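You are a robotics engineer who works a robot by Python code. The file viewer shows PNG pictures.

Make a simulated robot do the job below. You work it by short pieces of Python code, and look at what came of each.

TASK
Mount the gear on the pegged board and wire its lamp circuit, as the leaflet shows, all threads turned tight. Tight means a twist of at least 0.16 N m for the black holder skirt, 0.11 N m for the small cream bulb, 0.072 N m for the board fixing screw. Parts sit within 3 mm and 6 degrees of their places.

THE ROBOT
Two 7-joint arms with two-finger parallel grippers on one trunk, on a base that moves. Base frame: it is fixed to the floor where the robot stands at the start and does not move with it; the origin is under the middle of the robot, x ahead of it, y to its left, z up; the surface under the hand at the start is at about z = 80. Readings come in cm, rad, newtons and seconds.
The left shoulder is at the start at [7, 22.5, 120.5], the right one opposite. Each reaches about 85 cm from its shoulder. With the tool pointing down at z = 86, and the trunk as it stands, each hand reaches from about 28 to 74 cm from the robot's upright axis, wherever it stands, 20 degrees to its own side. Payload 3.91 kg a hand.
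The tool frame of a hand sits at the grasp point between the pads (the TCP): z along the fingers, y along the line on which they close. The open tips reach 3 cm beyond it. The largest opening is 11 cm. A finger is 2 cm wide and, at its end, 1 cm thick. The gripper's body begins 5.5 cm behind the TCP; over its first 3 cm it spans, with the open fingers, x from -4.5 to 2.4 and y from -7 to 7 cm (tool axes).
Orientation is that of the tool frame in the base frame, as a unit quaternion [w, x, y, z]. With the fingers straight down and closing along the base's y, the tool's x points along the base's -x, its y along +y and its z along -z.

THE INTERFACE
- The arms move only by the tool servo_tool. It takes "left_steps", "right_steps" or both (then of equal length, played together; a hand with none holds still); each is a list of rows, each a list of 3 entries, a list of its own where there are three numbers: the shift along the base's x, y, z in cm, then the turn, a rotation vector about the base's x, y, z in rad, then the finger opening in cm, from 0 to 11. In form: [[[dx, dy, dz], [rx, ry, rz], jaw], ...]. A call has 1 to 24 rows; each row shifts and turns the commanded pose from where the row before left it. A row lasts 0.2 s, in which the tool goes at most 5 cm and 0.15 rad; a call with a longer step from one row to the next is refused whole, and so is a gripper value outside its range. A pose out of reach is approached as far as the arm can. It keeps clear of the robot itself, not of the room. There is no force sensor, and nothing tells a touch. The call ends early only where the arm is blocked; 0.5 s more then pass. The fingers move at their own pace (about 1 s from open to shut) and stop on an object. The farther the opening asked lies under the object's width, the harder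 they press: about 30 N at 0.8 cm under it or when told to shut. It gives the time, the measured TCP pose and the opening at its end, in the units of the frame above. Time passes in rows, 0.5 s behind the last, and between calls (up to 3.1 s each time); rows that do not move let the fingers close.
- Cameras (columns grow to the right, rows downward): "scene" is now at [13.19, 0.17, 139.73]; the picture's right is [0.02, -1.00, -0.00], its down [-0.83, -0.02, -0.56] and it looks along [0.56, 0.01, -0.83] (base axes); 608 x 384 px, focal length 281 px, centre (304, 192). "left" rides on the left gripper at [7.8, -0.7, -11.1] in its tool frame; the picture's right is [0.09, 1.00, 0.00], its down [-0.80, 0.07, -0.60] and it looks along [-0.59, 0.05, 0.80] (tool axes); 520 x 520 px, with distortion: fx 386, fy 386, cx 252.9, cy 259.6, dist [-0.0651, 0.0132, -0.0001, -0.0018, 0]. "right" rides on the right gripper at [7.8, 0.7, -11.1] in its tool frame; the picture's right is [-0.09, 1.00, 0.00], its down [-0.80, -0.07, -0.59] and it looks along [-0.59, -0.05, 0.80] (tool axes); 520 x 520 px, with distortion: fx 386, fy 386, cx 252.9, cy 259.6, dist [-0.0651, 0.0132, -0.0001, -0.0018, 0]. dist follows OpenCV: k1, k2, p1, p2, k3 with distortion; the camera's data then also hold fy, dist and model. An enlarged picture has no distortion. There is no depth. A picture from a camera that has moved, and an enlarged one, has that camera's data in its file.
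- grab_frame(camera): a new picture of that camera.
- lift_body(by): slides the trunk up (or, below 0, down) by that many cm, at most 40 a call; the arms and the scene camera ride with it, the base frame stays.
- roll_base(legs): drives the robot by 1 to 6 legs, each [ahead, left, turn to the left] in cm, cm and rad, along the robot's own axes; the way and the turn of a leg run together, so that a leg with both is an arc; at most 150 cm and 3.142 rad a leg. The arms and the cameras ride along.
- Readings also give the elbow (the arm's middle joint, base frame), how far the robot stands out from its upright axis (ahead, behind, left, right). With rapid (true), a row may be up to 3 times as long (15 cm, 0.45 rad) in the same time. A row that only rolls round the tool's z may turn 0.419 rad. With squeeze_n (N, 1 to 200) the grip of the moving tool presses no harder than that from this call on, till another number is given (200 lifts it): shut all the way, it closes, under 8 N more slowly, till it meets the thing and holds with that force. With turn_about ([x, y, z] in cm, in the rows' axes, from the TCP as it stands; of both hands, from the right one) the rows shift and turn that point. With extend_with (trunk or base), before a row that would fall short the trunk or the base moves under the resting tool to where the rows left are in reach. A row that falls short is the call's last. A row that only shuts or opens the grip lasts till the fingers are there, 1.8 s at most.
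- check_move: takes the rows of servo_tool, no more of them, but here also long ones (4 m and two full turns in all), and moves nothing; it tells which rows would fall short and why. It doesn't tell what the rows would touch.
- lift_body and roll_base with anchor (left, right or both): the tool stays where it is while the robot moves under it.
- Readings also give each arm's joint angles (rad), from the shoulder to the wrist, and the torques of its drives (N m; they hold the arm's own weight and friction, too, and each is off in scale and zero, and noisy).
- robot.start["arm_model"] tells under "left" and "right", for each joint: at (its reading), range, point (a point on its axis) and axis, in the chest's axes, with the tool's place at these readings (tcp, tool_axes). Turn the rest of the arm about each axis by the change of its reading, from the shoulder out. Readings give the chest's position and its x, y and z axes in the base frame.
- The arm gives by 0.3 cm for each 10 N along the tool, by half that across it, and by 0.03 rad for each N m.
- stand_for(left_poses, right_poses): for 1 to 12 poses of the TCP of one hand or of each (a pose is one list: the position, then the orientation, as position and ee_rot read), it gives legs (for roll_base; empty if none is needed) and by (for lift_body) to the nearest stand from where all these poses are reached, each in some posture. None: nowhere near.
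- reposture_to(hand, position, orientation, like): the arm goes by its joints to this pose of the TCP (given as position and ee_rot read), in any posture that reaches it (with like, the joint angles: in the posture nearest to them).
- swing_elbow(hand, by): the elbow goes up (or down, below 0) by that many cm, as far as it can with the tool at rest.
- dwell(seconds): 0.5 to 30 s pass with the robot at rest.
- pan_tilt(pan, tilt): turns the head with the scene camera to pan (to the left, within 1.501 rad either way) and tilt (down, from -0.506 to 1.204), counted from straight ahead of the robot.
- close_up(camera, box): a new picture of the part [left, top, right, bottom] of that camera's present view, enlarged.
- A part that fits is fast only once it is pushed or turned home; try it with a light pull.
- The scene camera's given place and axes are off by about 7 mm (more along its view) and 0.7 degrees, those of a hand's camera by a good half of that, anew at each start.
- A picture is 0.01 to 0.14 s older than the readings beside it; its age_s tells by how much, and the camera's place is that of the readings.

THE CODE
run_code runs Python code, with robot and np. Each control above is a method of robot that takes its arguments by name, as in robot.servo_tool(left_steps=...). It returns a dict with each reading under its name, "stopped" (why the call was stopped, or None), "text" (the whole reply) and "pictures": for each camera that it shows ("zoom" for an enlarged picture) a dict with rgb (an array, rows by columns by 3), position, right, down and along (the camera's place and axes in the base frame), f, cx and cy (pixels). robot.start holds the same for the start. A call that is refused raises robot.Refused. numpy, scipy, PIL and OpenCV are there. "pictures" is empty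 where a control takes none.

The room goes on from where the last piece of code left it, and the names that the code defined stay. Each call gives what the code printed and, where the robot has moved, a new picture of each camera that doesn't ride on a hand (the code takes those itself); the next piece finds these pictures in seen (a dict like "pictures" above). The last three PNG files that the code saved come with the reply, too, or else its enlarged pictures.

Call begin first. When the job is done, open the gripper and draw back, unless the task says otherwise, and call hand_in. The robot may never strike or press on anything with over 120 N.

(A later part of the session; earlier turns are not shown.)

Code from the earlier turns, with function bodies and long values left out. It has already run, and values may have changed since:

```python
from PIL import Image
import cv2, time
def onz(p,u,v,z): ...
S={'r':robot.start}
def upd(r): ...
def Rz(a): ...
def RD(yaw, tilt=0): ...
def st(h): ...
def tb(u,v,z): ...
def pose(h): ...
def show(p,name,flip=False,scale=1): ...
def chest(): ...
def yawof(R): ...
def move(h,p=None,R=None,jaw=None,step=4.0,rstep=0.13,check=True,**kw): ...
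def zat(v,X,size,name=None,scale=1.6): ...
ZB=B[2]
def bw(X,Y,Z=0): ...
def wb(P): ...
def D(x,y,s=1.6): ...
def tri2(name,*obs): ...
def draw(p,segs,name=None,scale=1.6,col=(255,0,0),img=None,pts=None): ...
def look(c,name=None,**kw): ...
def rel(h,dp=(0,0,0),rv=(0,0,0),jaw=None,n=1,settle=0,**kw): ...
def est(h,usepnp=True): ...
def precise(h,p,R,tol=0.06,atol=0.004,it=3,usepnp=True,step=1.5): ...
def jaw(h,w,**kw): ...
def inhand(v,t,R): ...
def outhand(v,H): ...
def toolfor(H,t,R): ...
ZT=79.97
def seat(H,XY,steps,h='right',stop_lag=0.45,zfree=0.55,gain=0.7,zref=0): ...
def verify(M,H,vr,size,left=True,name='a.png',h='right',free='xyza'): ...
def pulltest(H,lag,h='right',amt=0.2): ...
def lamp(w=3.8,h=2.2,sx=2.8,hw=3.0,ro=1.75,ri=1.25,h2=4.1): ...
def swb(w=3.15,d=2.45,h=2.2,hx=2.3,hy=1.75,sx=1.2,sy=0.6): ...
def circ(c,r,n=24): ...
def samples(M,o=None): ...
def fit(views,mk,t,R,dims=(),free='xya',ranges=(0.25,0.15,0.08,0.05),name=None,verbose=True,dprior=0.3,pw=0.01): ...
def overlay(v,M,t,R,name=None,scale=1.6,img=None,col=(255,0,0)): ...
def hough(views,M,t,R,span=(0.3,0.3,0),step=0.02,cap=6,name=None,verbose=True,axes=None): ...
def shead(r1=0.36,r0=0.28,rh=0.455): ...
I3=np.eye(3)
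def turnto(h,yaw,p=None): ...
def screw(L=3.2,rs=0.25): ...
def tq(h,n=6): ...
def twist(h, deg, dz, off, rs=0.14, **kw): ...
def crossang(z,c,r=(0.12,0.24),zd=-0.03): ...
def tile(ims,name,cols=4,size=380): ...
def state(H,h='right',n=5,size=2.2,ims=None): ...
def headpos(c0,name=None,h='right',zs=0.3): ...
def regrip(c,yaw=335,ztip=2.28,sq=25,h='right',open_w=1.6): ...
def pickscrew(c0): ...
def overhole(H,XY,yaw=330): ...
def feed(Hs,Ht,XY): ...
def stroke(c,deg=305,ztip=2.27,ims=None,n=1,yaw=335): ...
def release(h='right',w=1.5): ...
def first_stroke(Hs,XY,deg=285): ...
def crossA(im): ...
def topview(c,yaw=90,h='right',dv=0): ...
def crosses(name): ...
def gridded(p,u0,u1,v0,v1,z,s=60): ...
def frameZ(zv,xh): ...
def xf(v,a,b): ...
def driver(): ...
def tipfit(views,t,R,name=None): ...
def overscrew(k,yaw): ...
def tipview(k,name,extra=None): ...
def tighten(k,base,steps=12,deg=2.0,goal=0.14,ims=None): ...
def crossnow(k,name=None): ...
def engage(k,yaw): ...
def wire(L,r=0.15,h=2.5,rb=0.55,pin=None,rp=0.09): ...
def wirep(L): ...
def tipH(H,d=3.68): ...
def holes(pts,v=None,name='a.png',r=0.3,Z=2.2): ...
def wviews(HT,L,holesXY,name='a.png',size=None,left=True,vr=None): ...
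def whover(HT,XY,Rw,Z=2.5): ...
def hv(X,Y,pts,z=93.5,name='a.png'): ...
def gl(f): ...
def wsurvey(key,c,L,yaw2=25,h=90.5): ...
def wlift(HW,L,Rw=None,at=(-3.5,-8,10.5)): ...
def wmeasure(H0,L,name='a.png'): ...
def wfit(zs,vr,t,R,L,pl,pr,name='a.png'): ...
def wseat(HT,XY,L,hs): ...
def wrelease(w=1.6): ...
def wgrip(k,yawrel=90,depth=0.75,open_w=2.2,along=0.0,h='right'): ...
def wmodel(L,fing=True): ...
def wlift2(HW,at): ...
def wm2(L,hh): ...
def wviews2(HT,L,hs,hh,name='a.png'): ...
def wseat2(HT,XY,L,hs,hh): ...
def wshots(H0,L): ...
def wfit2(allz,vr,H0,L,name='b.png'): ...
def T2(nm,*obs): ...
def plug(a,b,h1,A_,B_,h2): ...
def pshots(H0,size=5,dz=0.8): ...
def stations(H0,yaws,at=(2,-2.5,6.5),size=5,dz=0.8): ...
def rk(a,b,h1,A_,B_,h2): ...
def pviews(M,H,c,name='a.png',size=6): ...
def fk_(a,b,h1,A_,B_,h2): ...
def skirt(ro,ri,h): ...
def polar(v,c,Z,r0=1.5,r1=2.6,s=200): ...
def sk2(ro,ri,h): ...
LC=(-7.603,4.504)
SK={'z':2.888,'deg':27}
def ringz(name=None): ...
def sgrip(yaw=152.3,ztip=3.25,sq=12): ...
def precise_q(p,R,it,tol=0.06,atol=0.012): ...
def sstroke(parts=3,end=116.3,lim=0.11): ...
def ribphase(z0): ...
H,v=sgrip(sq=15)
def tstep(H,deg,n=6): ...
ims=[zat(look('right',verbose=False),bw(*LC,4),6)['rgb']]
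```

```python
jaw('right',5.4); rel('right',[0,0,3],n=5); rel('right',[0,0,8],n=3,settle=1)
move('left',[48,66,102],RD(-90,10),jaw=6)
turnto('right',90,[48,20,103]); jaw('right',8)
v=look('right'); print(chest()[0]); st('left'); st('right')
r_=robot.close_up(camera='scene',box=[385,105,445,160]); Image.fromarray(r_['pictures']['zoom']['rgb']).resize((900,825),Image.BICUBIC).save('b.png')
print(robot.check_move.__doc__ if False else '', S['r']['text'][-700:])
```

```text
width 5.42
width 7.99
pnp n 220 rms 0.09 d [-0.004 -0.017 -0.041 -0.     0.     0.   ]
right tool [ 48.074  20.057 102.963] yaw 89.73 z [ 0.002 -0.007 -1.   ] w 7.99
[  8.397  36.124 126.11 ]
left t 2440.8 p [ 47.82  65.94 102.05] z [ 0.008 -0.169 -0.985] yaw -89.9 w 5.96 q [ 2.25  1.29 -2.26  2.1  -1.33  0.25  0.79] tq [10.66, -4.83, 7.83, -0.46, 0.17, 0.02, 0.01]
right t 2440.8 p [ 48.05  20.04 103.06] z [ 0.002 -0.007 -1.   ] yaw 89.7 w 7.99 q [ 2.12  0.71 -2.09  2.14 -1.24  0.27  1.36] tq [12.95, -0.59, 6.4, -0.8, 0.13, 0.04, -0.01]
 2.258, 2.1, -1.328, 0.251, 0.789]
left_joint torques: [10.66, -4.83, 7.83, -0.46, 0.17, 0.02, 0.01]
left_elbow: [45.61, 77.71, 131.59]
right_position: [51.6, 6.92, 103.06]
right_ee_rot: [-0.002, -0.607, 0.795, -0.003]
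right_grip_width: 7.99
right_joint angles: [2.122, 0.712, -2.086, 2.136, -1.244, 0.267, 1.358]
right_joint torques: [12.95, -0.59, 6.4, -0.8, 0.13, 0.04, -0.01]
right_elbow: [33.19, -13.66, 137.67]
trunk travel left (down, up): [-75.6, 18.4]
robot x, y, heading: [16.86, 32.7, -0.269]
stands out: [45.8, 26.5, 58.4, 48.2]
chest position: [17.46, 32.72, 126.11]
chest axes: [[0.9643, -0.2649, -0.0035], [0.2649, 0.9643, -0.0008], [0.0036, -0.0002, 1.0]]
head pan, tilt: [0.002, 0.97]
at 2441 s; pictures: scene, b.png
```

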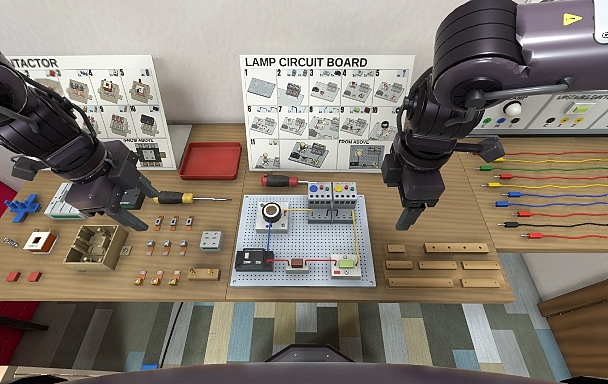

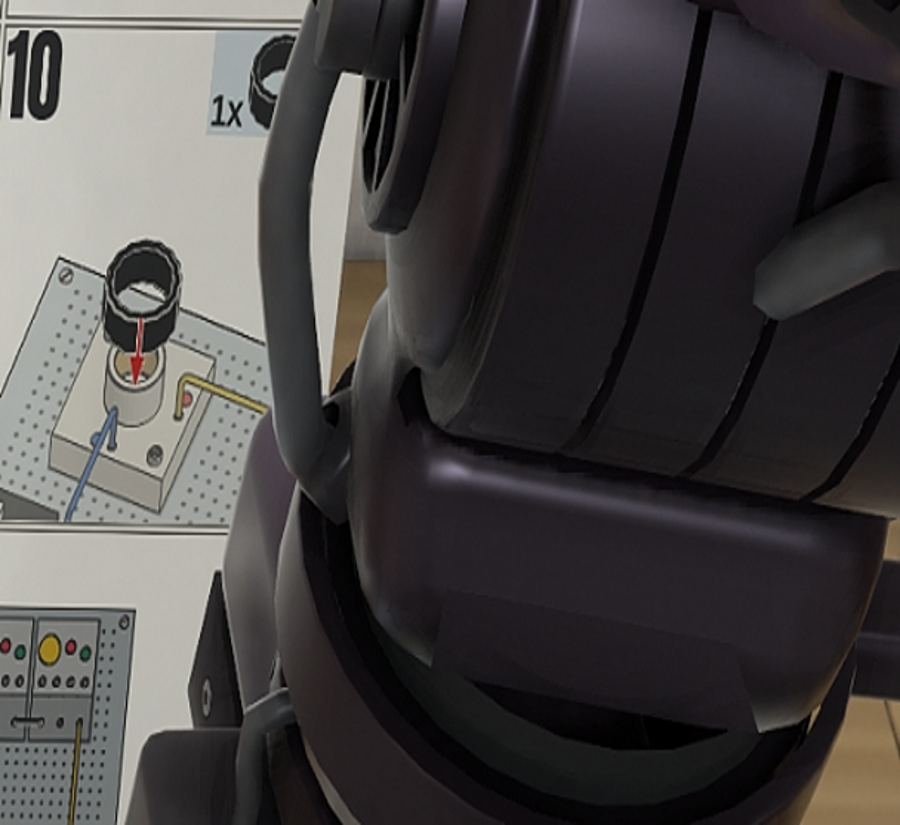

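```python
move('left',[42,66,104],RD(-90,5)); move('right',[44,16,104],RD(70))
c=chest()[0]; r=upd(robot.roll_base(legs=[[18.2-c[0],28-c[1],0]])); print(r['stopped'],chest()[0])
r=upd(robot.lift_body(by=121-chest()[0][2])); print(r['stopped'],chest()[0]); st('left'); st('right')
cb=np.array([79.5,6.3,85.0]); BV=[]
move('right',[64,4,95],RD(10,25),jaw=9); upd(robot.dwell(seconds=0.5)); v=look('right'); BV.append(zat(v,cb,11)); show(draw(v,[],scale=1.6),'a.png'); show(draw(BV[0],[],scale=1.6),'b.png')
```

```text
None [ 18.075  27.899 128.06 ]
None [ 18.013  27.975 121.24 ]
left t 2447.1 p [51.6  57.76 97.08] z [-0.    -0.086 -0.996] yaw -90.0 w 5.96 q [ 2.4   1.4  -2.35  2.32 -1.45  0.17  0.88] tq [8.1, -6.62, 6.82, -0.81, 0.13, -0.09, -0.05]
right t 2447.1 p [53.54  7.69 96.84] z [ 0.  0. -1.] yaw 70.0 w 7.99 q [ 2.14  0.91 -2.12  2.3  -1.28  0.19  1.66] tq [10.59, -2.18, 5.71, -0.47, 0.22, -0.04, -0.07]
right tool [64.133  3.984 95.063] yaw 10.04 z [ 0.414  0.072 -0.907] w 9.01
at 2451 s; pictures: scene, a.png, b.png
```

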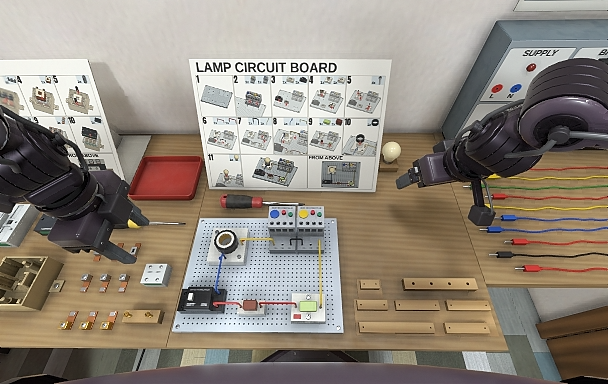

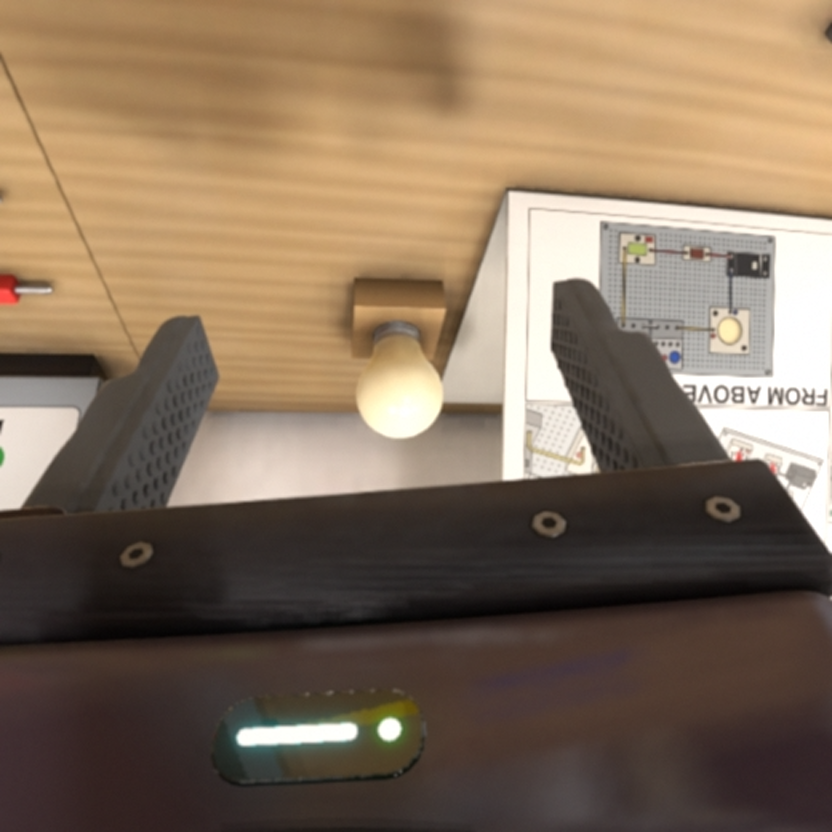

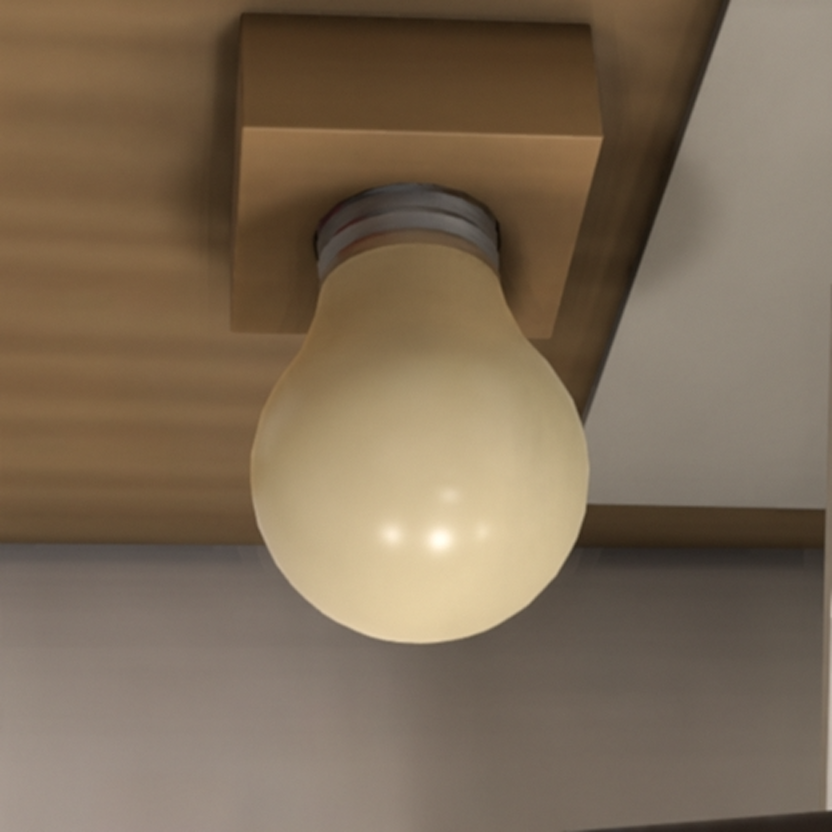

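```python
RG=RD(90,22)
move('right',[68,1,97],RD(55,22),jaw=7); move('right',[73,1.5,97],RG); upd(robot.dwell(seconds=0.5)); v=look('right'); BV.append(zat(v,cb,10))
move('right',[79.3,2.3,95.5],RG,step=2); upd(robot.dwell(seconds=0.5)); v=look('right'); BV.append(zat(v,cb,10)); st('right'); print(tb(S['r']['right_elbow']) if False else S['r']['right_elbow'])
show(draw(v,[],scale=1.6),'a.png'); show(np.hstack([draw(z,[],scale=1.45) for z in BV[1:]]),'b.png')
```

```text
right tool [72.864  1.504 96.985] yaw 89.98 z [ 0.006  0.371 -0.929] w 7.0
right tool [79.307  2.397 95.43 ] yaw 89.99 z [ 0.002  0.37  -0.929] w 7.0
right t 2456.4 p [79.29  2.44 95.48] z [ 0.     0.371 -0.929] yaw 90.0 w 7.0 q [ 1.86  0.61 -2.2   1.1  -1.02  0.74  0.61] tq [19.29, -0.32, 6.43, -1.62, 0.51, 0.27, -0.01]
[44.81, -23.18, 127.27]
at 2456 s; pictures: scene, a.png, b.png
```

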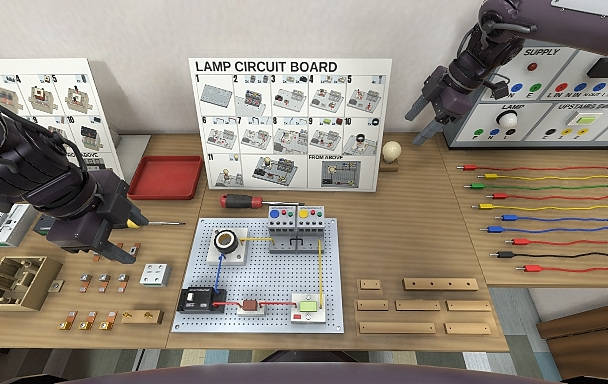

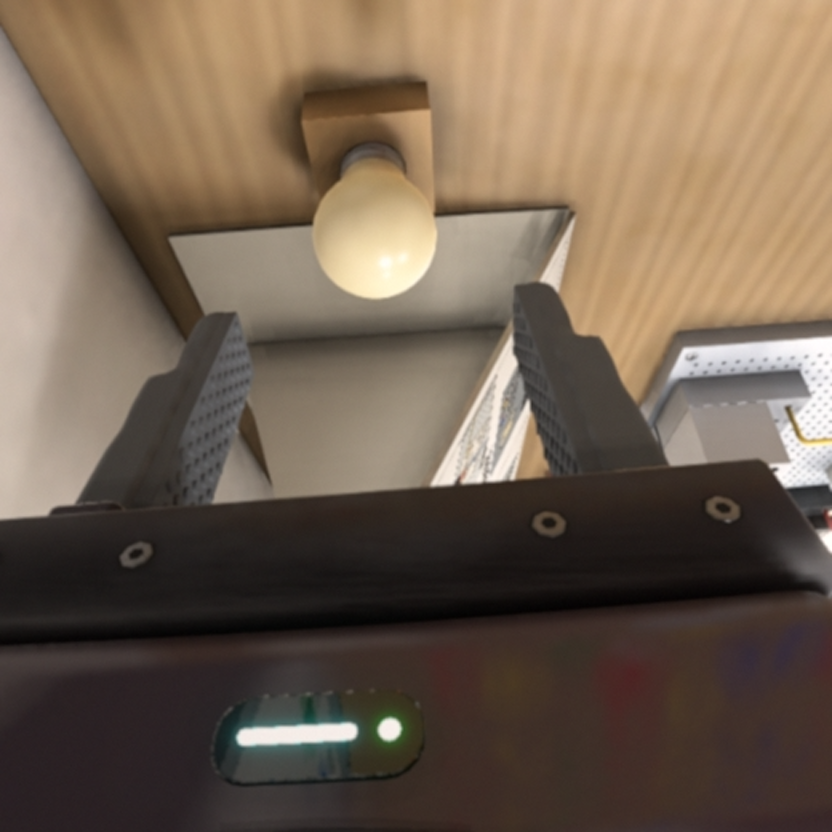

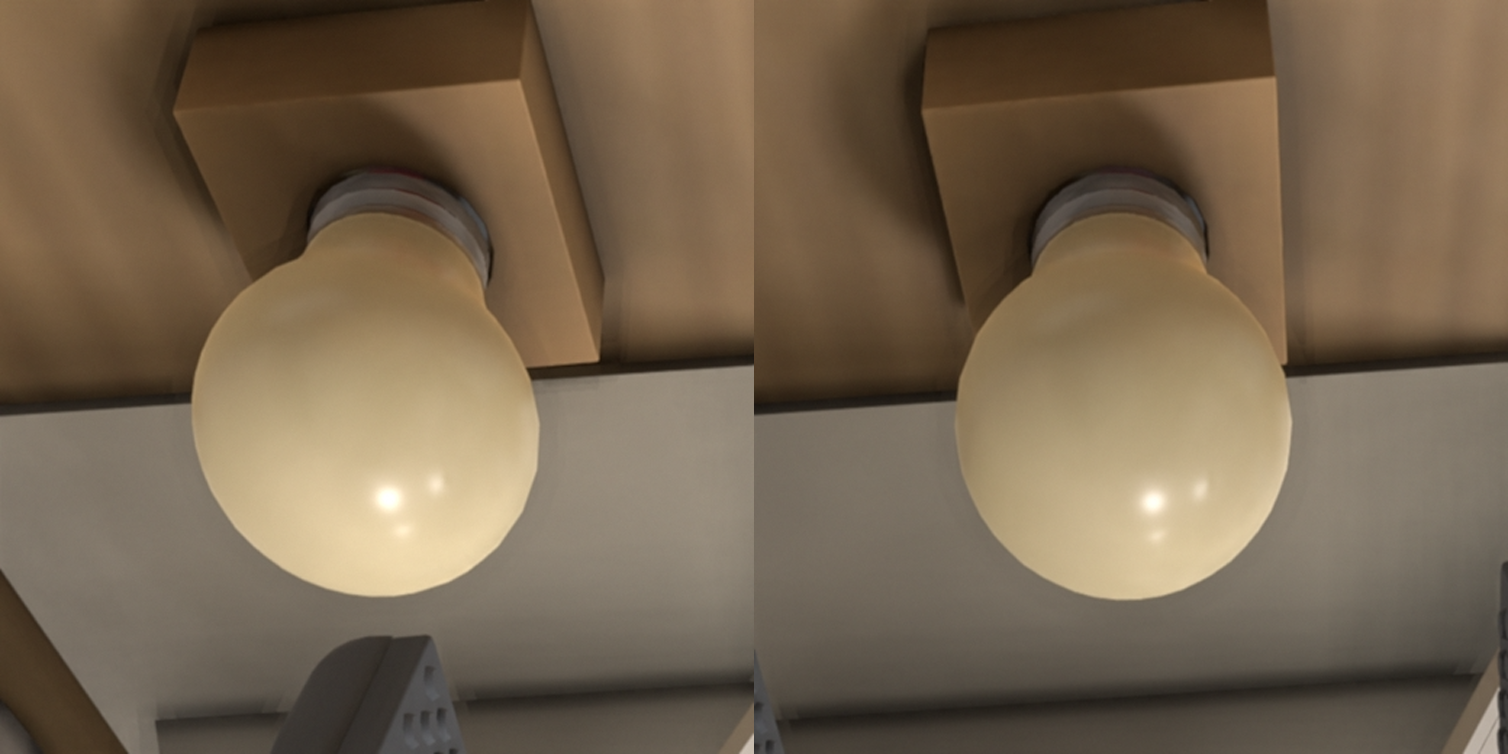

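```python
kk=1.6/1.45
cg=tri2('globe',(BV[0],(420,472)),(BV[1],(366*kk,418*kk)),(BV[2],((1124-754)*kk,426*kk)))
def bulb(r,rc,h1,h2): return dict(boxes=[],spheres=[((0,0,0),r)],arcs=[((0,0,-h1),rc,1),((0,0,-h2),rc+0.03,1)],nc=48)
try:
    tg,_,dg_=fit(BV,lambda r_:dict(boxes=[],spheres=[((0,0,0),r_)]),cg,I3,dims=(2.28,),free='xyz',ranges=(.2,.12,.08,.05))
    show(np.hstack([overlay(z,bulb(dg_[0],1.28,3.0,3.8),tg,I3,scale=1.2) for z in BV]),'a.png')
except Exception as e: print('ERR',e)
a=tri2('block near right top',(BV[0],(243,127)),(BV[2],((1275-754)*kk,76*kk)),(BV[1],(522*kk,78*kk)))
a=tri2('block near left top',(BV[0],(602,136)),(BV[2],((1286-754)*kk,363*kk)),(BV[1],(598*kk,361*kk)))
e1=onz(BV[2],*D((574)*1.0,208),ZT) if False else onz(v,*D(574,210),ZT); e2=onz(v,*D(169,237),ZT); print('leaflet foot',e1,e2)
```

```text
globe [79.65  6.28 85.72] [[-0.9, -0.5], [1.7, 3.7], [-1.4, -2.6]]
fit t [79.625  6.296 85.798] yaw 90.0 up [0. 0. 1.] dims [2.238] n 81 med 0.0037
block near right top [77.21  3.95 81.97] [[0.4, -0.1], [1.2, -1.5], [-1.3, 1.1]]
block near left top [77.28  8.71 81.96] [[0.8, 0.8], [0.2, -0.9], [0.1, -0.1]]
leaflet foot [70.587 11.056 79.97 ] [89.954 10.275 79.97 ]
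at 2456 s; pictures: a.png
```

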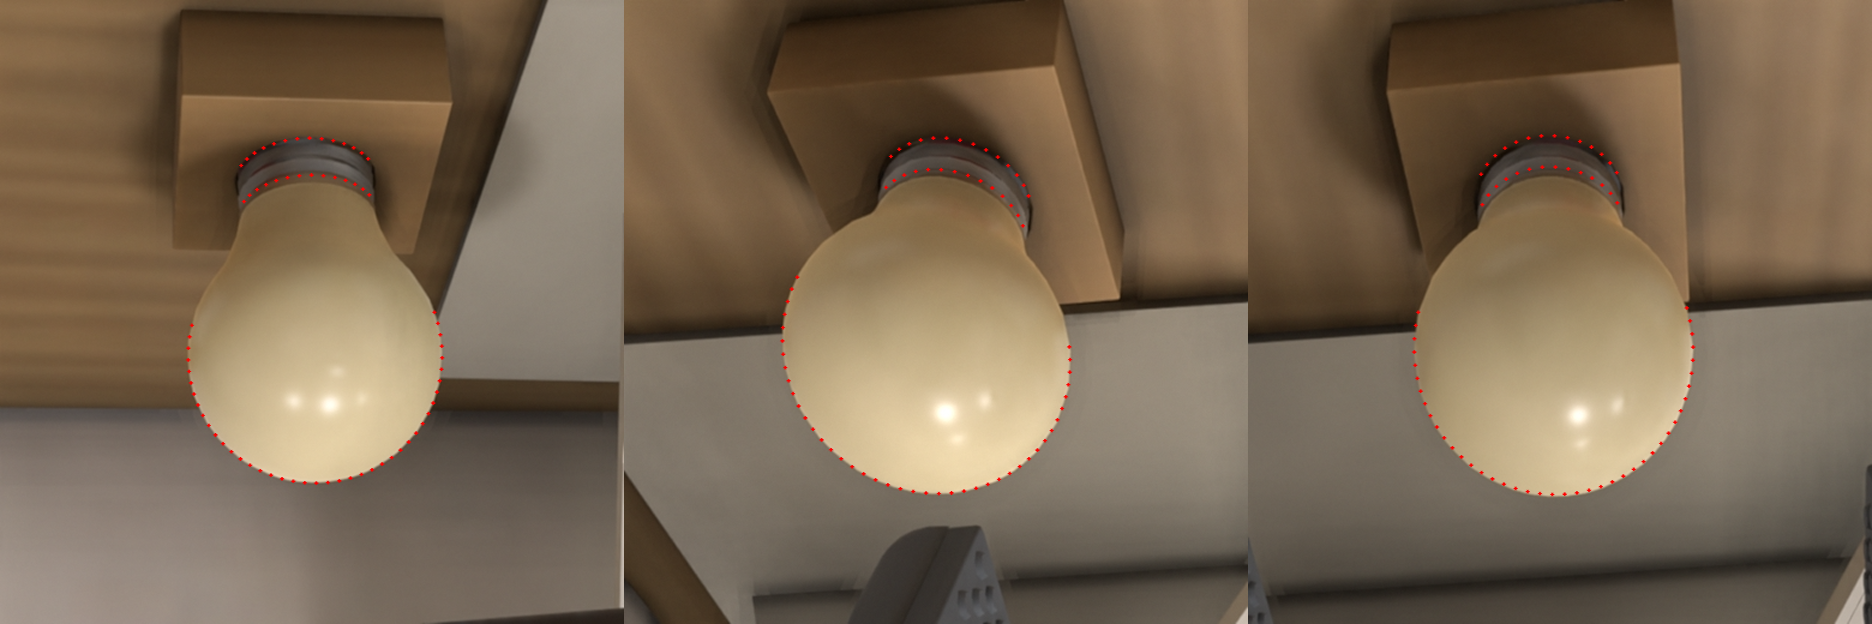

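```python
GM=dict(boxes=[],spheres=[((0,0,0),2.24)])
pg=tg-RG[:,2]*1.7
move('right',pg-RG[:,2]*4.5,RG,jaw=6.4,step=1.5); upd(robot.dwell(seconds=0.5))
v=look('right'); z=zat(v,tg,8); t1,_,_=fit([z],lambda:GM,tg,I3,free='xy',ranges=(.2,.12,.08,.05)); pg=t1-RG[:,2]*1.7
v=precise('right',pg,RG,it=1,tol=0.08,atol=0.01,step=1)
v=look('right'); z=zat(v,t1,8); t1,_,_=fit([z],lambda:GM,t1,I3,free='xy',ranges=(.2,.12,.08,.05),name='a.png'); print(inhand(v,t1,I3)[0])
```

```text
right tool [79.667  3.969 91.463] yaw 90.04 z [ 0.002  0.377 -0.926] w 6.79
fit t [79.69   6.383 85.798] yaw 90.0 up [0. 0. 1.] dims [] n 31 med 0.0027
right precise err [-0.004 -0.078  0.013] [-0.003  0.003 -0.001] pnp False it 1
right tool [79.694  5.824 87.361] yaw 90.08 z [ 0.003  0.377 -0.926] w 6.4
fit t [79.649  6.388 85.798] yaw 90.0 up [0. 0. 1.] dims [] n 25 med 0.0029
[0.067 0.049 1.66 ]
at 2460 s; pictures: scene, a.png
```

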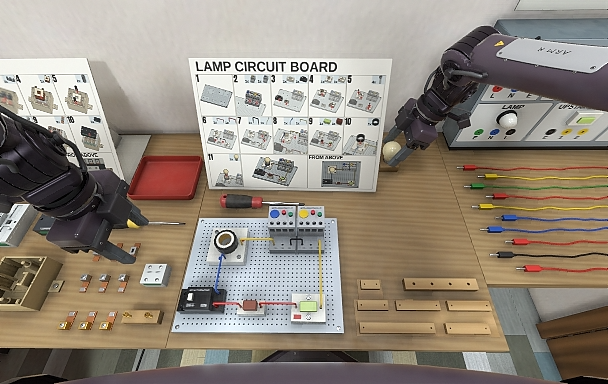

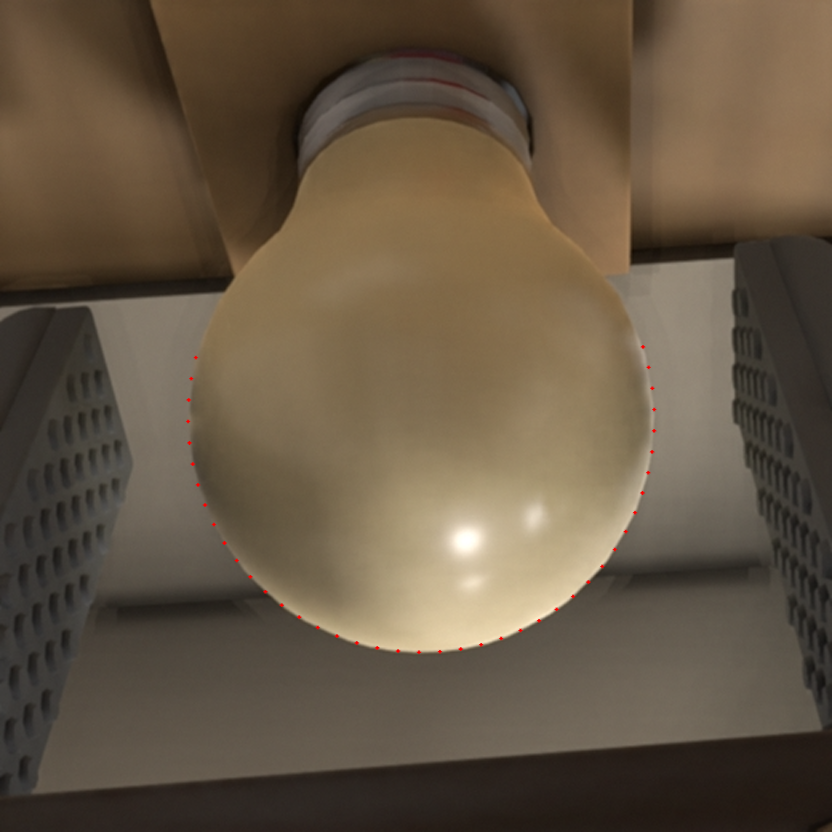

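```python
jaw('right',5.1); jaw('right',0,squeeze_n=7); upd(robot.dwell(seconds=1.0)); jaw('right',0,squeeze_n=12)
v=look('right'); z=zat(v,t1,9); t1,_,_=fit([z],lambda:GM,t1,I3,free='xy',ranges=(.2,.12,.08,.05)); HB=inhand(v,t1,I3); print(HB); a=overlay(z,GM,t1,I3,scale=1.45)
rel('right',[0,0,1.0],n=4,settle=1); rel('right',[0,0,2.5],n=6,settle=1)
v=look('right'); t,R=outhand(v,HB); z=zat(v,t-[0,0,2],10); show(np.hstack([a,overlay(z,GM,t,R,scale=1.45)]),'a.png'); st('right')
```

```text
width 5.09
width 4.41
width 4.38
right tool [79.759  5.733 87.426] yaw 90.2 z [-0.007  0.375 -0.927] w 4.38
fit t [79.745  6.295 85.798] yaw 90.0 up [0. 0. 1.] dims [] n 19 med 0.0025
(array([0.089, 0.002, 1.72 ]), array([[ 0.001, -0.927, -0.375],
       [-1.   , -0.003,  0.006],
       [-0.007,  0.375, -0.927]]))
right tool [79.796  5.68  90.897] yaw 90.14 z [-0.008  0.373 -0.928] w 4.38
right t 2468.4 p [79.88  5.72 90.89] z [-0.006  0.373 -0.928] yaw 90.1 w 4.38 q [ 1.76  0.54 -2.2   1.08 -0.91  0.7   0.7 ] tq [19.79, -0.71, 6.42, -2.11, 0.54, 0.37, -0.03]
at 2468 s; pictures: scene, a.png
```

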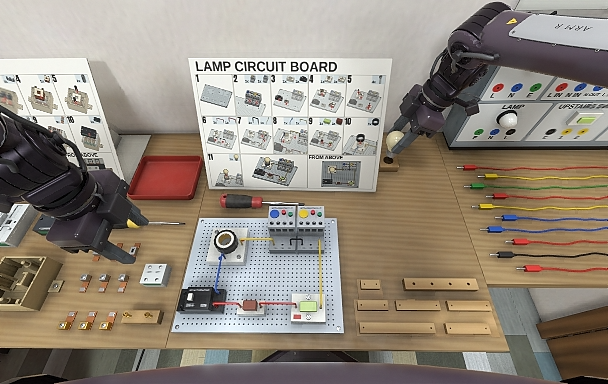

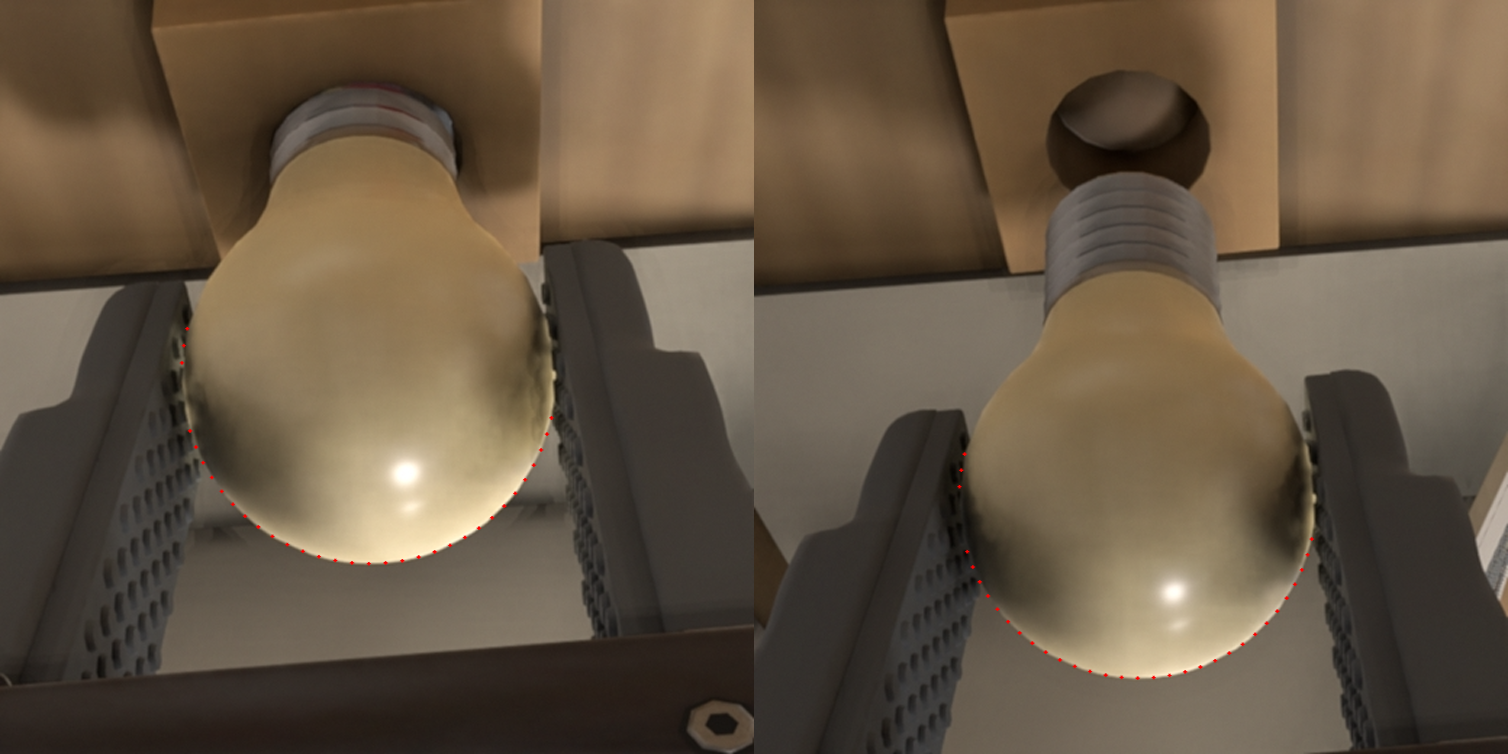

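```python
move('right',[78,3,94],RG,step=1.5); move('right',[66,3,97],RG,step=2.5); move('right',[54,8,99],RG,step=3)
move('left',[50,58,99],RD(-90,10))
r=upd(robot.lift_body(by=5)); c=chest()[0]
r=upd(robot.roll_base(legs=[[11-c[0],41-c[1],0]])); print(r['stopped'],chest()[0]); st('left'); st('right')
v=look('right'); t,R=outhand(v,HB); z=zat(v,t-[0,0,2],10); show(overlay(z,GM,t,R,scale=1.45),'a.png')
```

```text
SHORT by [-0.84  0.18  0.93]
SHORT rot [-0.034 -0.004  0.   ]
None [ 11.086  41.079 126.18 ]
left t 2477.5 p [ 43.86  71.04 103.05] z [-0.002 -0.14  -0.99 ] yaw -90.0 w 5.96 q [ 2.64  1.46 -2.54  2.34 -1.47  0.22  0.85] tq [7.07, -8.08, 7.17, -0.49, 0.19, 0.17, 0.01]
right t 2477.5 p [ 47.08  21.3  104.01] z [ 0.001  0.371 -0.929] yaw 89.8 w 4.38 q [ 2.11  1.27 -2.06  2.3  -1.16  0.33  1.06] tq [8.81, -3.63, 6.33, 0.05, 0.91, 0.35, -0.07]
pnp n 184 rms 0.09 d [-0.008  0.075 -0.004 -0.001  0.     0.001]
right tool [ 47.025  21.377 103.95 ] yaw 89.83 z [ 0.001  0.37  -0.929] w 4.38
at 2478 s; pictures: scene, a.png
```

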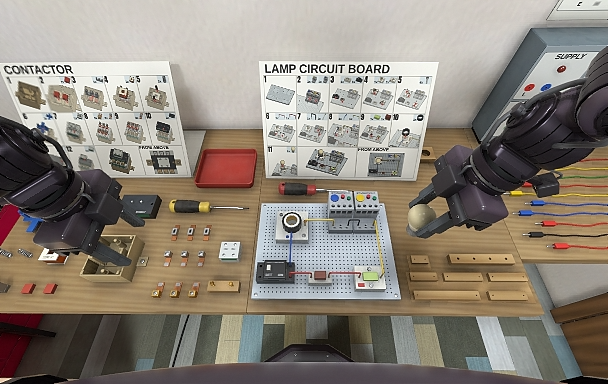

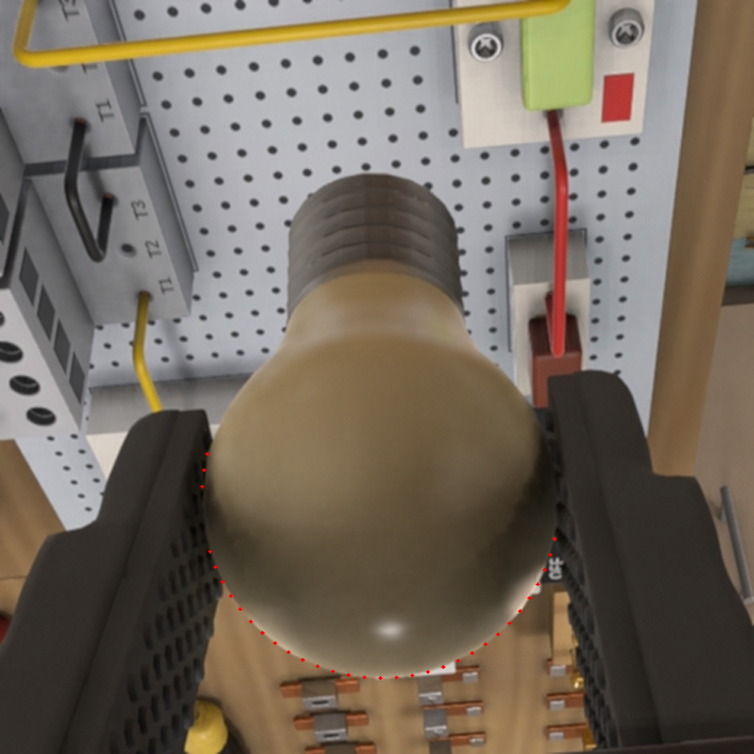

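```python
move('left',[47,66,98],RD(-78,34),jaw=11); st('left')
out=[]
for yw in(60,0):
    Rb=Rz(yw); p,R_=toolfor(HB,bw(-2,-2,12),Rb); z0=pose('right')[0][2]
    if z0>p[2]+1: move('right',[p[0],p[1],z0-3],R_,step=3,rstep=0.1)
    move('right',p,R_,step=2,rstep=0.1); upd(robot.dwell(seconds=0.5)); out.append(pshots(HB,10,-2))
vr=out[-1][1]; allz=[xf(z,v_,vr) if v_ is not vr else z for zz,v_ in out for z in zz]; t,R=outhand(vr,HB)
def bulb(r,rc,h1,h2): return dict(boxes=[],spheres=[((0,0,0),r)],arcs=[((0,0,-h1),rc,1),((0,0,-h2),rc-0.03,1)],cyls=[((0,0,-h1-.1),(0,0,-h2+.1),rc)],nc=48,n=20)
ims=[overlay(z,bulb(2.24,1.27,2.9,5.1),t,R,scale=1.3) for z in allz]; show(np.vstack([np.hstack(ims[0::2]),np.hstack(ims[1::2])]),'a.png')
```

```text
left t 2478.8 p [47.01 65.95 97.98] z [ 0.11  -0.543 -0.832] yaw -78.1 w 10.95 q [ 2.38  1.66 -2.58  2.22 -1.03  0.25  0.82] tq [7.52, -6.65, 8.74, 1.75, 0.68, 0.27, -0.06]
True True
True True
at 2486 s; pictures: scene, a.png
```

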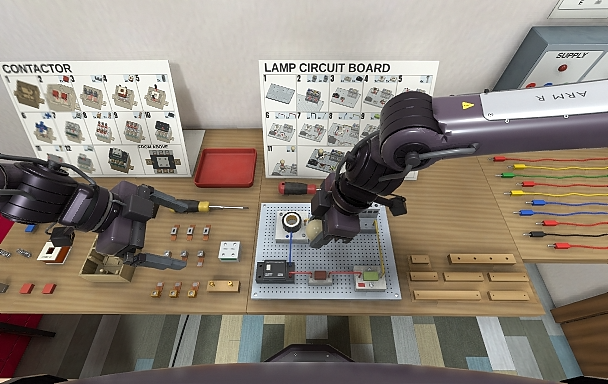

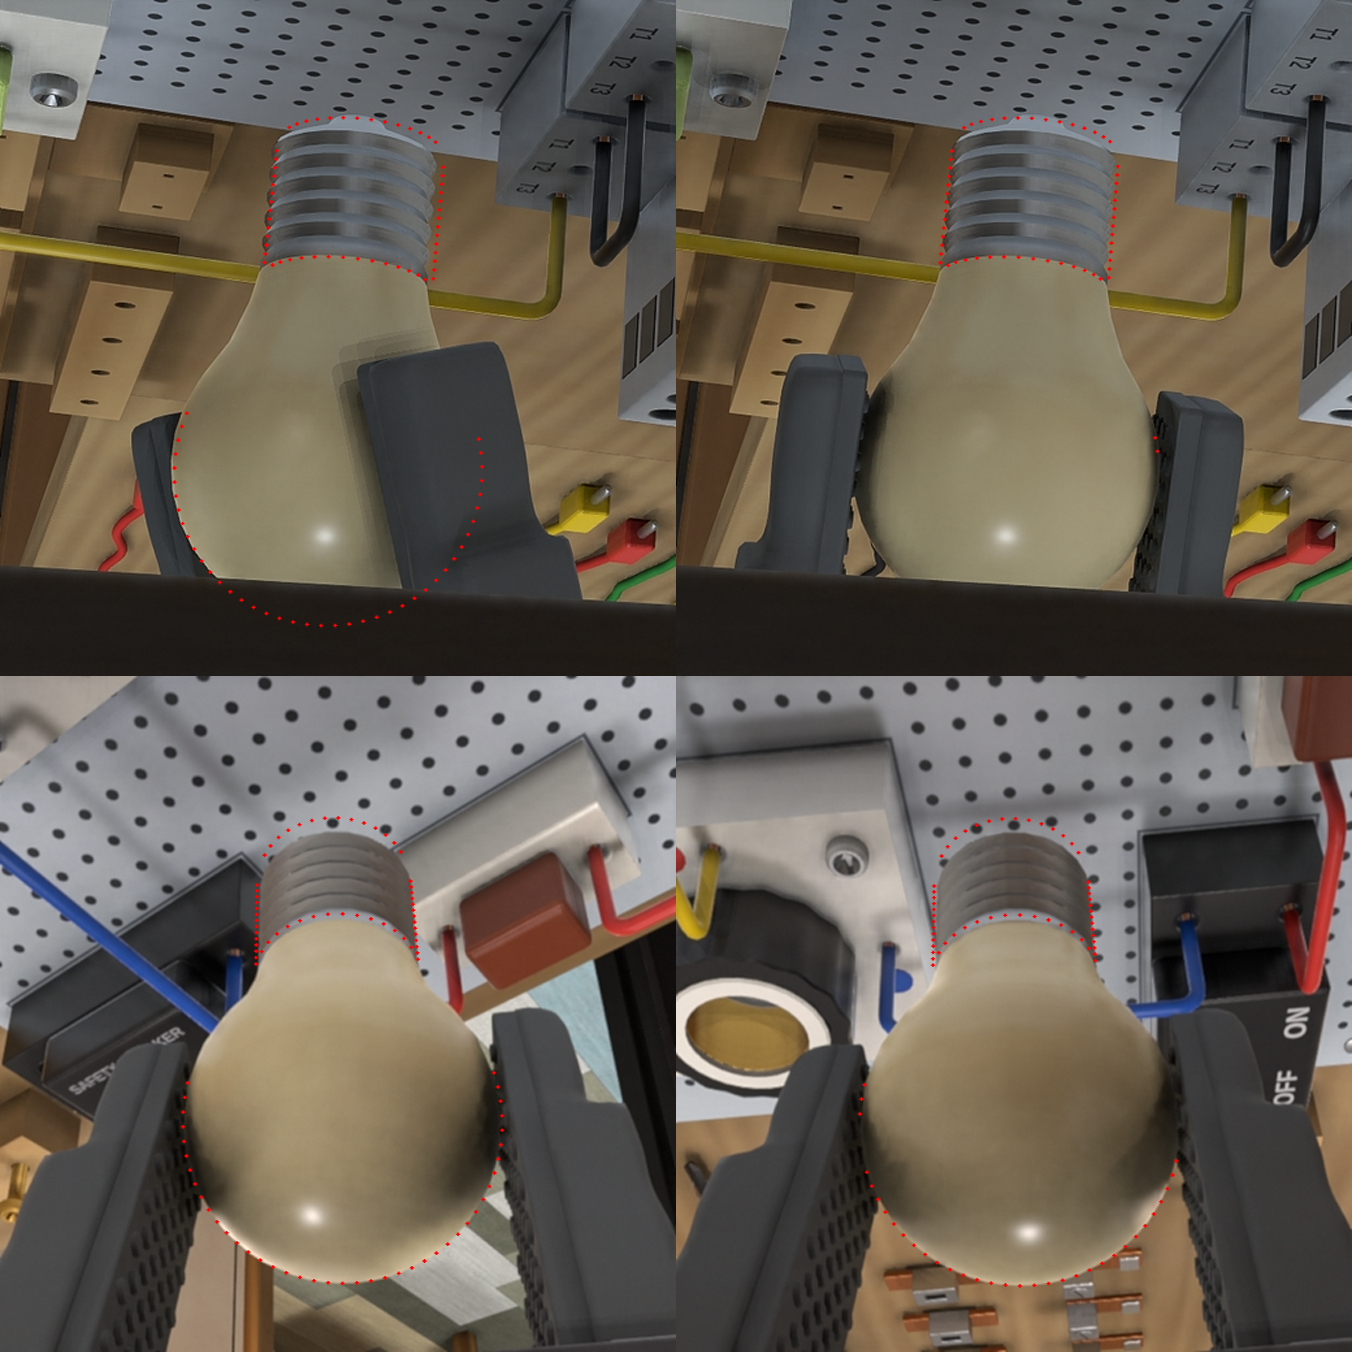

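```python
t2,R2,d_=fit(allz,lambda rc,h1,h2:bulb(2.24,rc,h1,h2),t,R,dims=(1.25,2.9,4.9),free='xyzrp',ranges=(.12,.1,.07,.05)); HB=inhand(vr,t2,R2); print(HB); BM=bulb(2.24,*d_)
ims=[overlay(z,BM,t2,R2,scale=1.2) for z in allz]; show(np.vstack([np.hstack(ims[0::2]),np.hstack(ims[1::2])]),'b.png')
HC=(HB[0]+HB[1]@np.array([0,0,-4.9]),HB[1])   # foot of the thread
Rb=Rz(20)
move('left',[53,66,97],RD(-88,33),jaw=11)
p,R_=toolfor(HC,bw(*LC,7.1),Rb); move('right',p,R_,step=2,rstep=0.1)
precise('right',*toolfor(HC,bw(*LC,6.3),Rb),it=1,tol=0.05,step=0.7)
precise('right',*toolfor(HC,bw(*LC,5.6),Rb),it=4,tol=0.04,step=0.7)
pviews(BM,HB,bw(*LC,6.3),'a.png',size=8); print(wb(outhand(est('right'),HC)[0]))
```

```text
fit t [49.123 39.301 93.316] yaw 90.15 up [ 0.01  -0.004  1.   ] dims [1.255 2.855 4.837] n 351 med 0.0044
(array([ 0.035, -0.011,  1.791]), array([[ 0.004, -0.927, -0.375],
       [-1.   , -0.004, -0.001],
       [-0.   ,  0.375, -0.927]]))
right precise err [0.01  0.049 0.073] [0.005 0.003 0.   ] pnp True it 1
right precise err [ 0.007 -0.031  0.017] [-0.001  0.002 -0.   ] pnp True it 2
at [-7.636  4.499 10.484] yaw 110.70016969203955 up [-0.002 -0.001]
[-7.643  4.507  5.584]
at 2491 s; pictures: scene, b.png, a.png
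```

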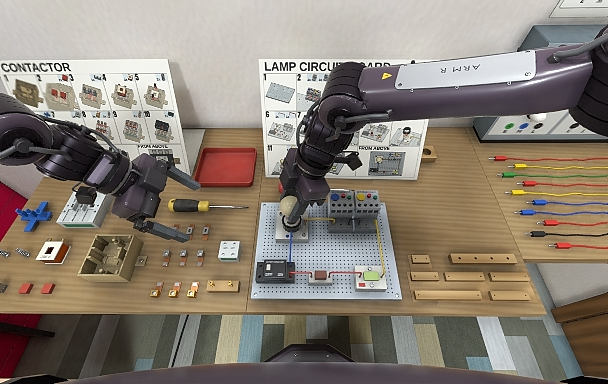

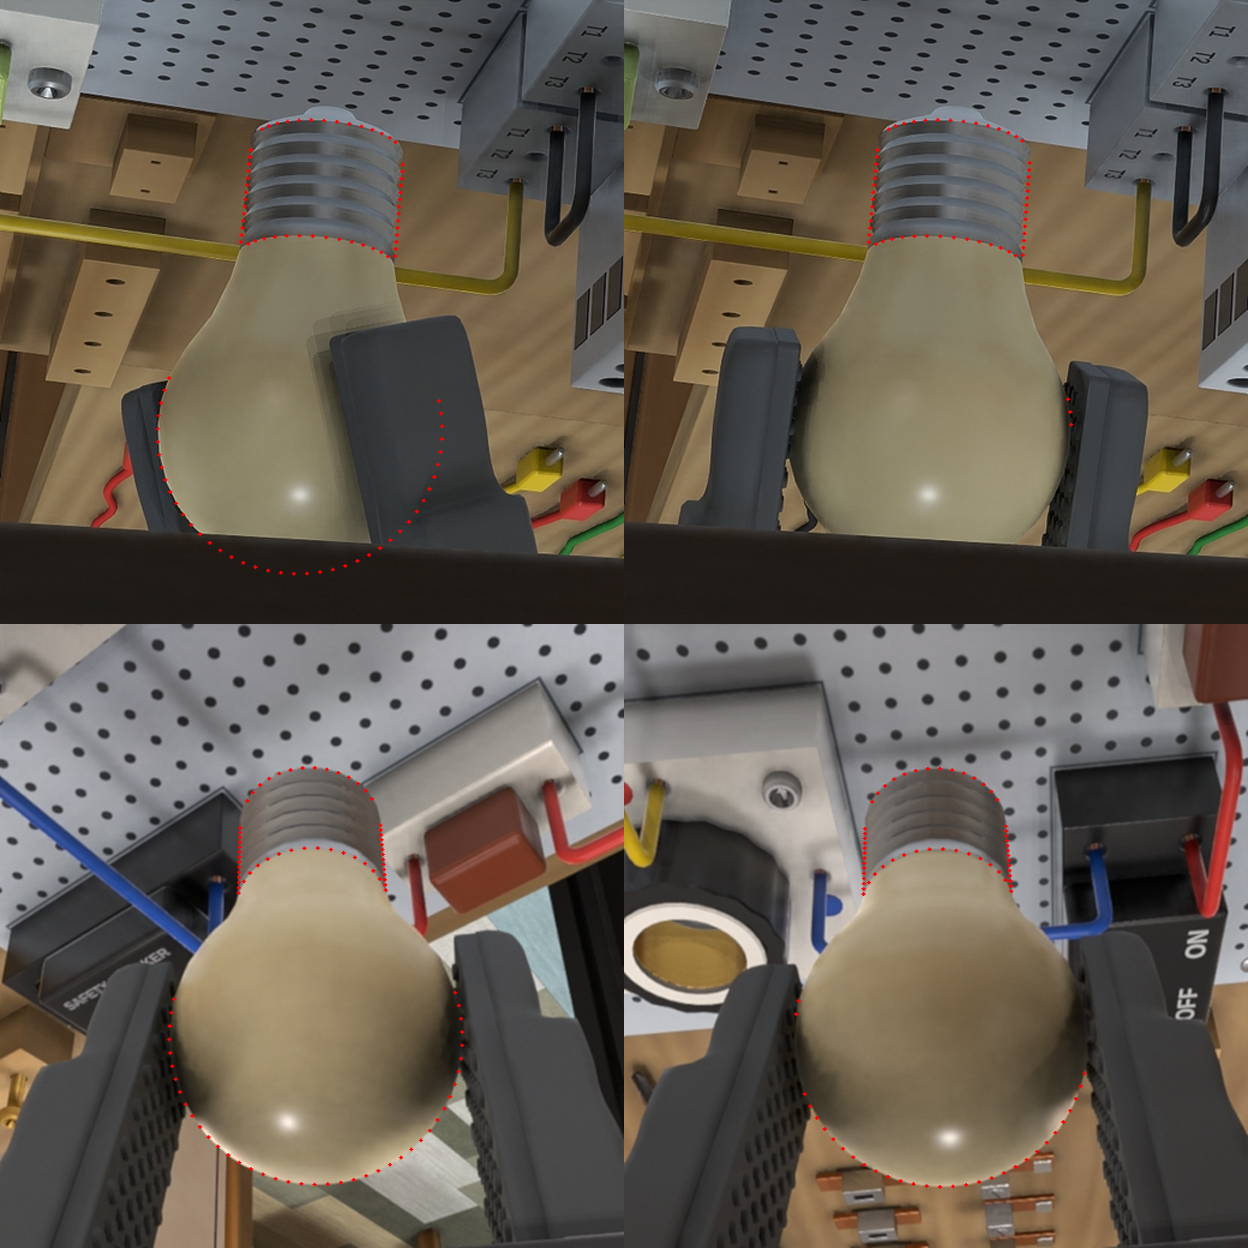

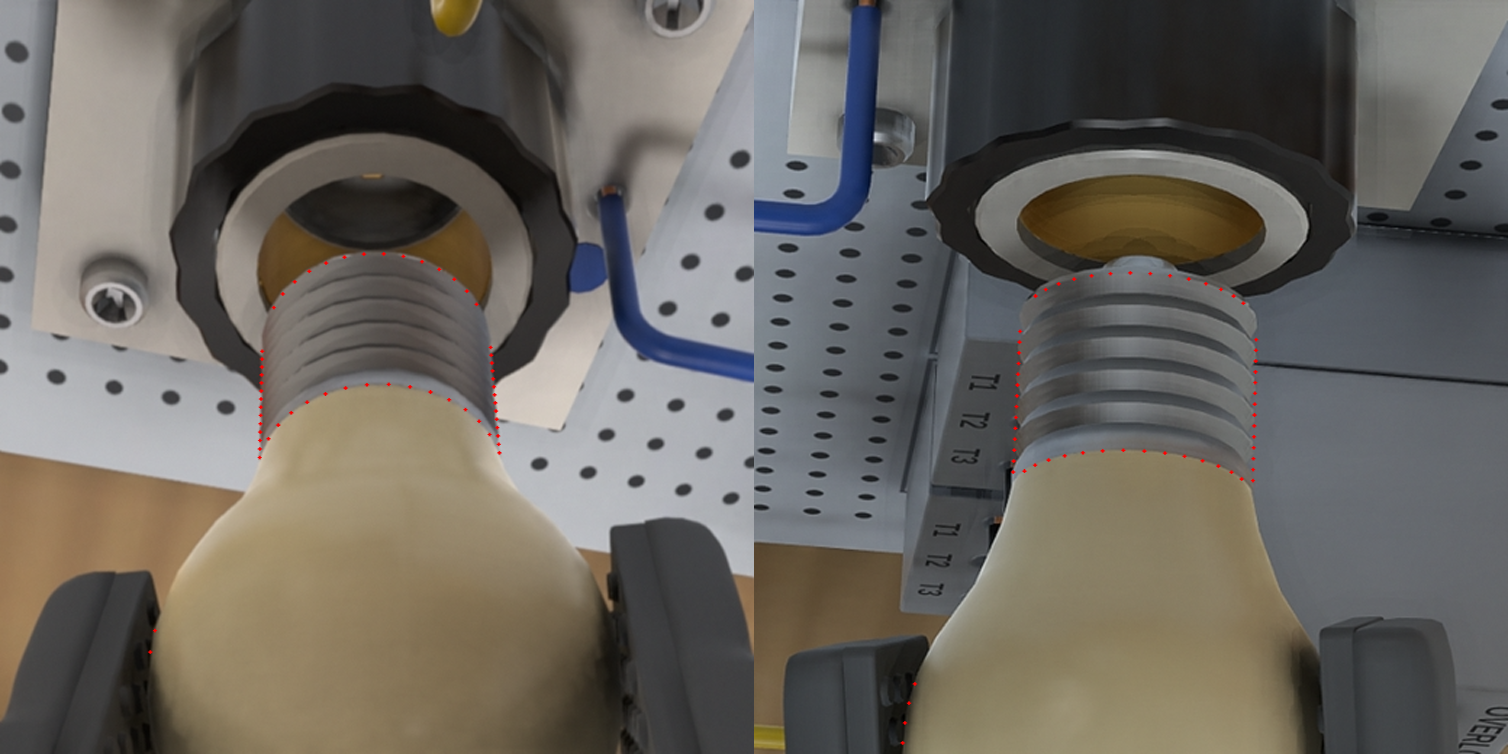

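```python
v,lag=seat(HC,LC,[0.3,0.25,0.2,0.12,0.12,0.12,0.15,0.15,0.15,0.15,0.15,0.15,0.15,0.15,0.12,0.12,0.1,0.1],gain=0.5,zfree=4.3,stop_lag=0.13)
pviews(BM,HB,bw(*LC,5.8),'a.png',size=8)
```

```text
cmd 5.28 at [-7.568  4.53   5.271] yaw 110.73 up [-0.001 -0.001] lag -0.01 pnp True w 4.38 tq [16.34, 1.23, 7.77, 0.38]
cmd 5.03 at [-7.555  4.538  5.084] yaw 110.72 up [-0.001 -0.001] lag 0.05 pnp True w 4.38 tq [16.38, 0.9, 7.9, 0.63]
cmd 4.83 at [-7.578  4.542  4.905] yaw 110.71 up [-0.002 -0.001] lag 0.07 pnp True w 4.38 tq [16.19, 0.91, 7.64, 0.8]
cmd 4.71 at [-7.562  4.524  4.762] yaw 110.72 up [-0.001 -0.001] lag 0.05 pnp True w 4.38 tq [16.31, 0.9, 7.88, 0.66]
cmd 4.59 at [-7.659  4.522  4.574] yaw 110.69 up [-0.001 -0.001] lag -0.02 pnp True w 4.38 tq [16.57, 1.02, 7.93, 0.65]
cmd 4.47 at [-7.654  4.533  4.492] yaw 110.71 up [-0.001 -0.001] lag 0.02 pnp True w 4.38 tq [16.38, 0.68, 7.84, 0.46]
cmd 4.32 at [-7.549  4.437  4.286] yaw 110.7 up [-0.002 -0.002] lag -0.04 pnp True w 4.38 tq [16.5, 0.58, 7.78, 0.4]
cmd 4.17 at [-7.556  4.466  4.186] yaw 110.7 up [-0.001 -0.001] lag 0.01 pnp True w 4.38 tq [16.25, 0.44, 7.67, 0.45]
cmd 4.02 at [-7.564  4.494  4.051] yaw 110.7 up [-0.001 -0.001] lag 0.03 pnp True w 4.38 tq [16.43, 0.46, 7.71, 0.4]
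cmd 3.87 at [-7.567  4.521  3.923] yaw 110.7 up [-0.001 -0.001] lag 0.05 pnp True w 4.38 tq [16.39, 0.66, 7.66, 0.48]
cmd 3.72 at [-7.571  4.479  3.794] yaw 110.7 up [-0.002 -0.002] lag 0.07 pnp True w 4.38 tq [16.28, 0.55, 7.67, 0.36]
cmd 3.57 at [-7.614  4.517  3.638] yaw 110.71 up [-0.001 -0.003] lag 0.06 pnp True w 4.38 tq [15.69, 0.9, 6.93, 0.52]
cmd 3.42 at [-7.614  4.517  3.636] yaw 110.68 up [-0.001 -0.003] lag 0.21 pnp True w 4.38 tq [14.27, 0.26, 6.04, 1.09]
at [-7.599  4.511  8.536] yaw 110.68194614799125 up [-0.001 -0.003]
at 2498 s; pictures: scene, a.png
```

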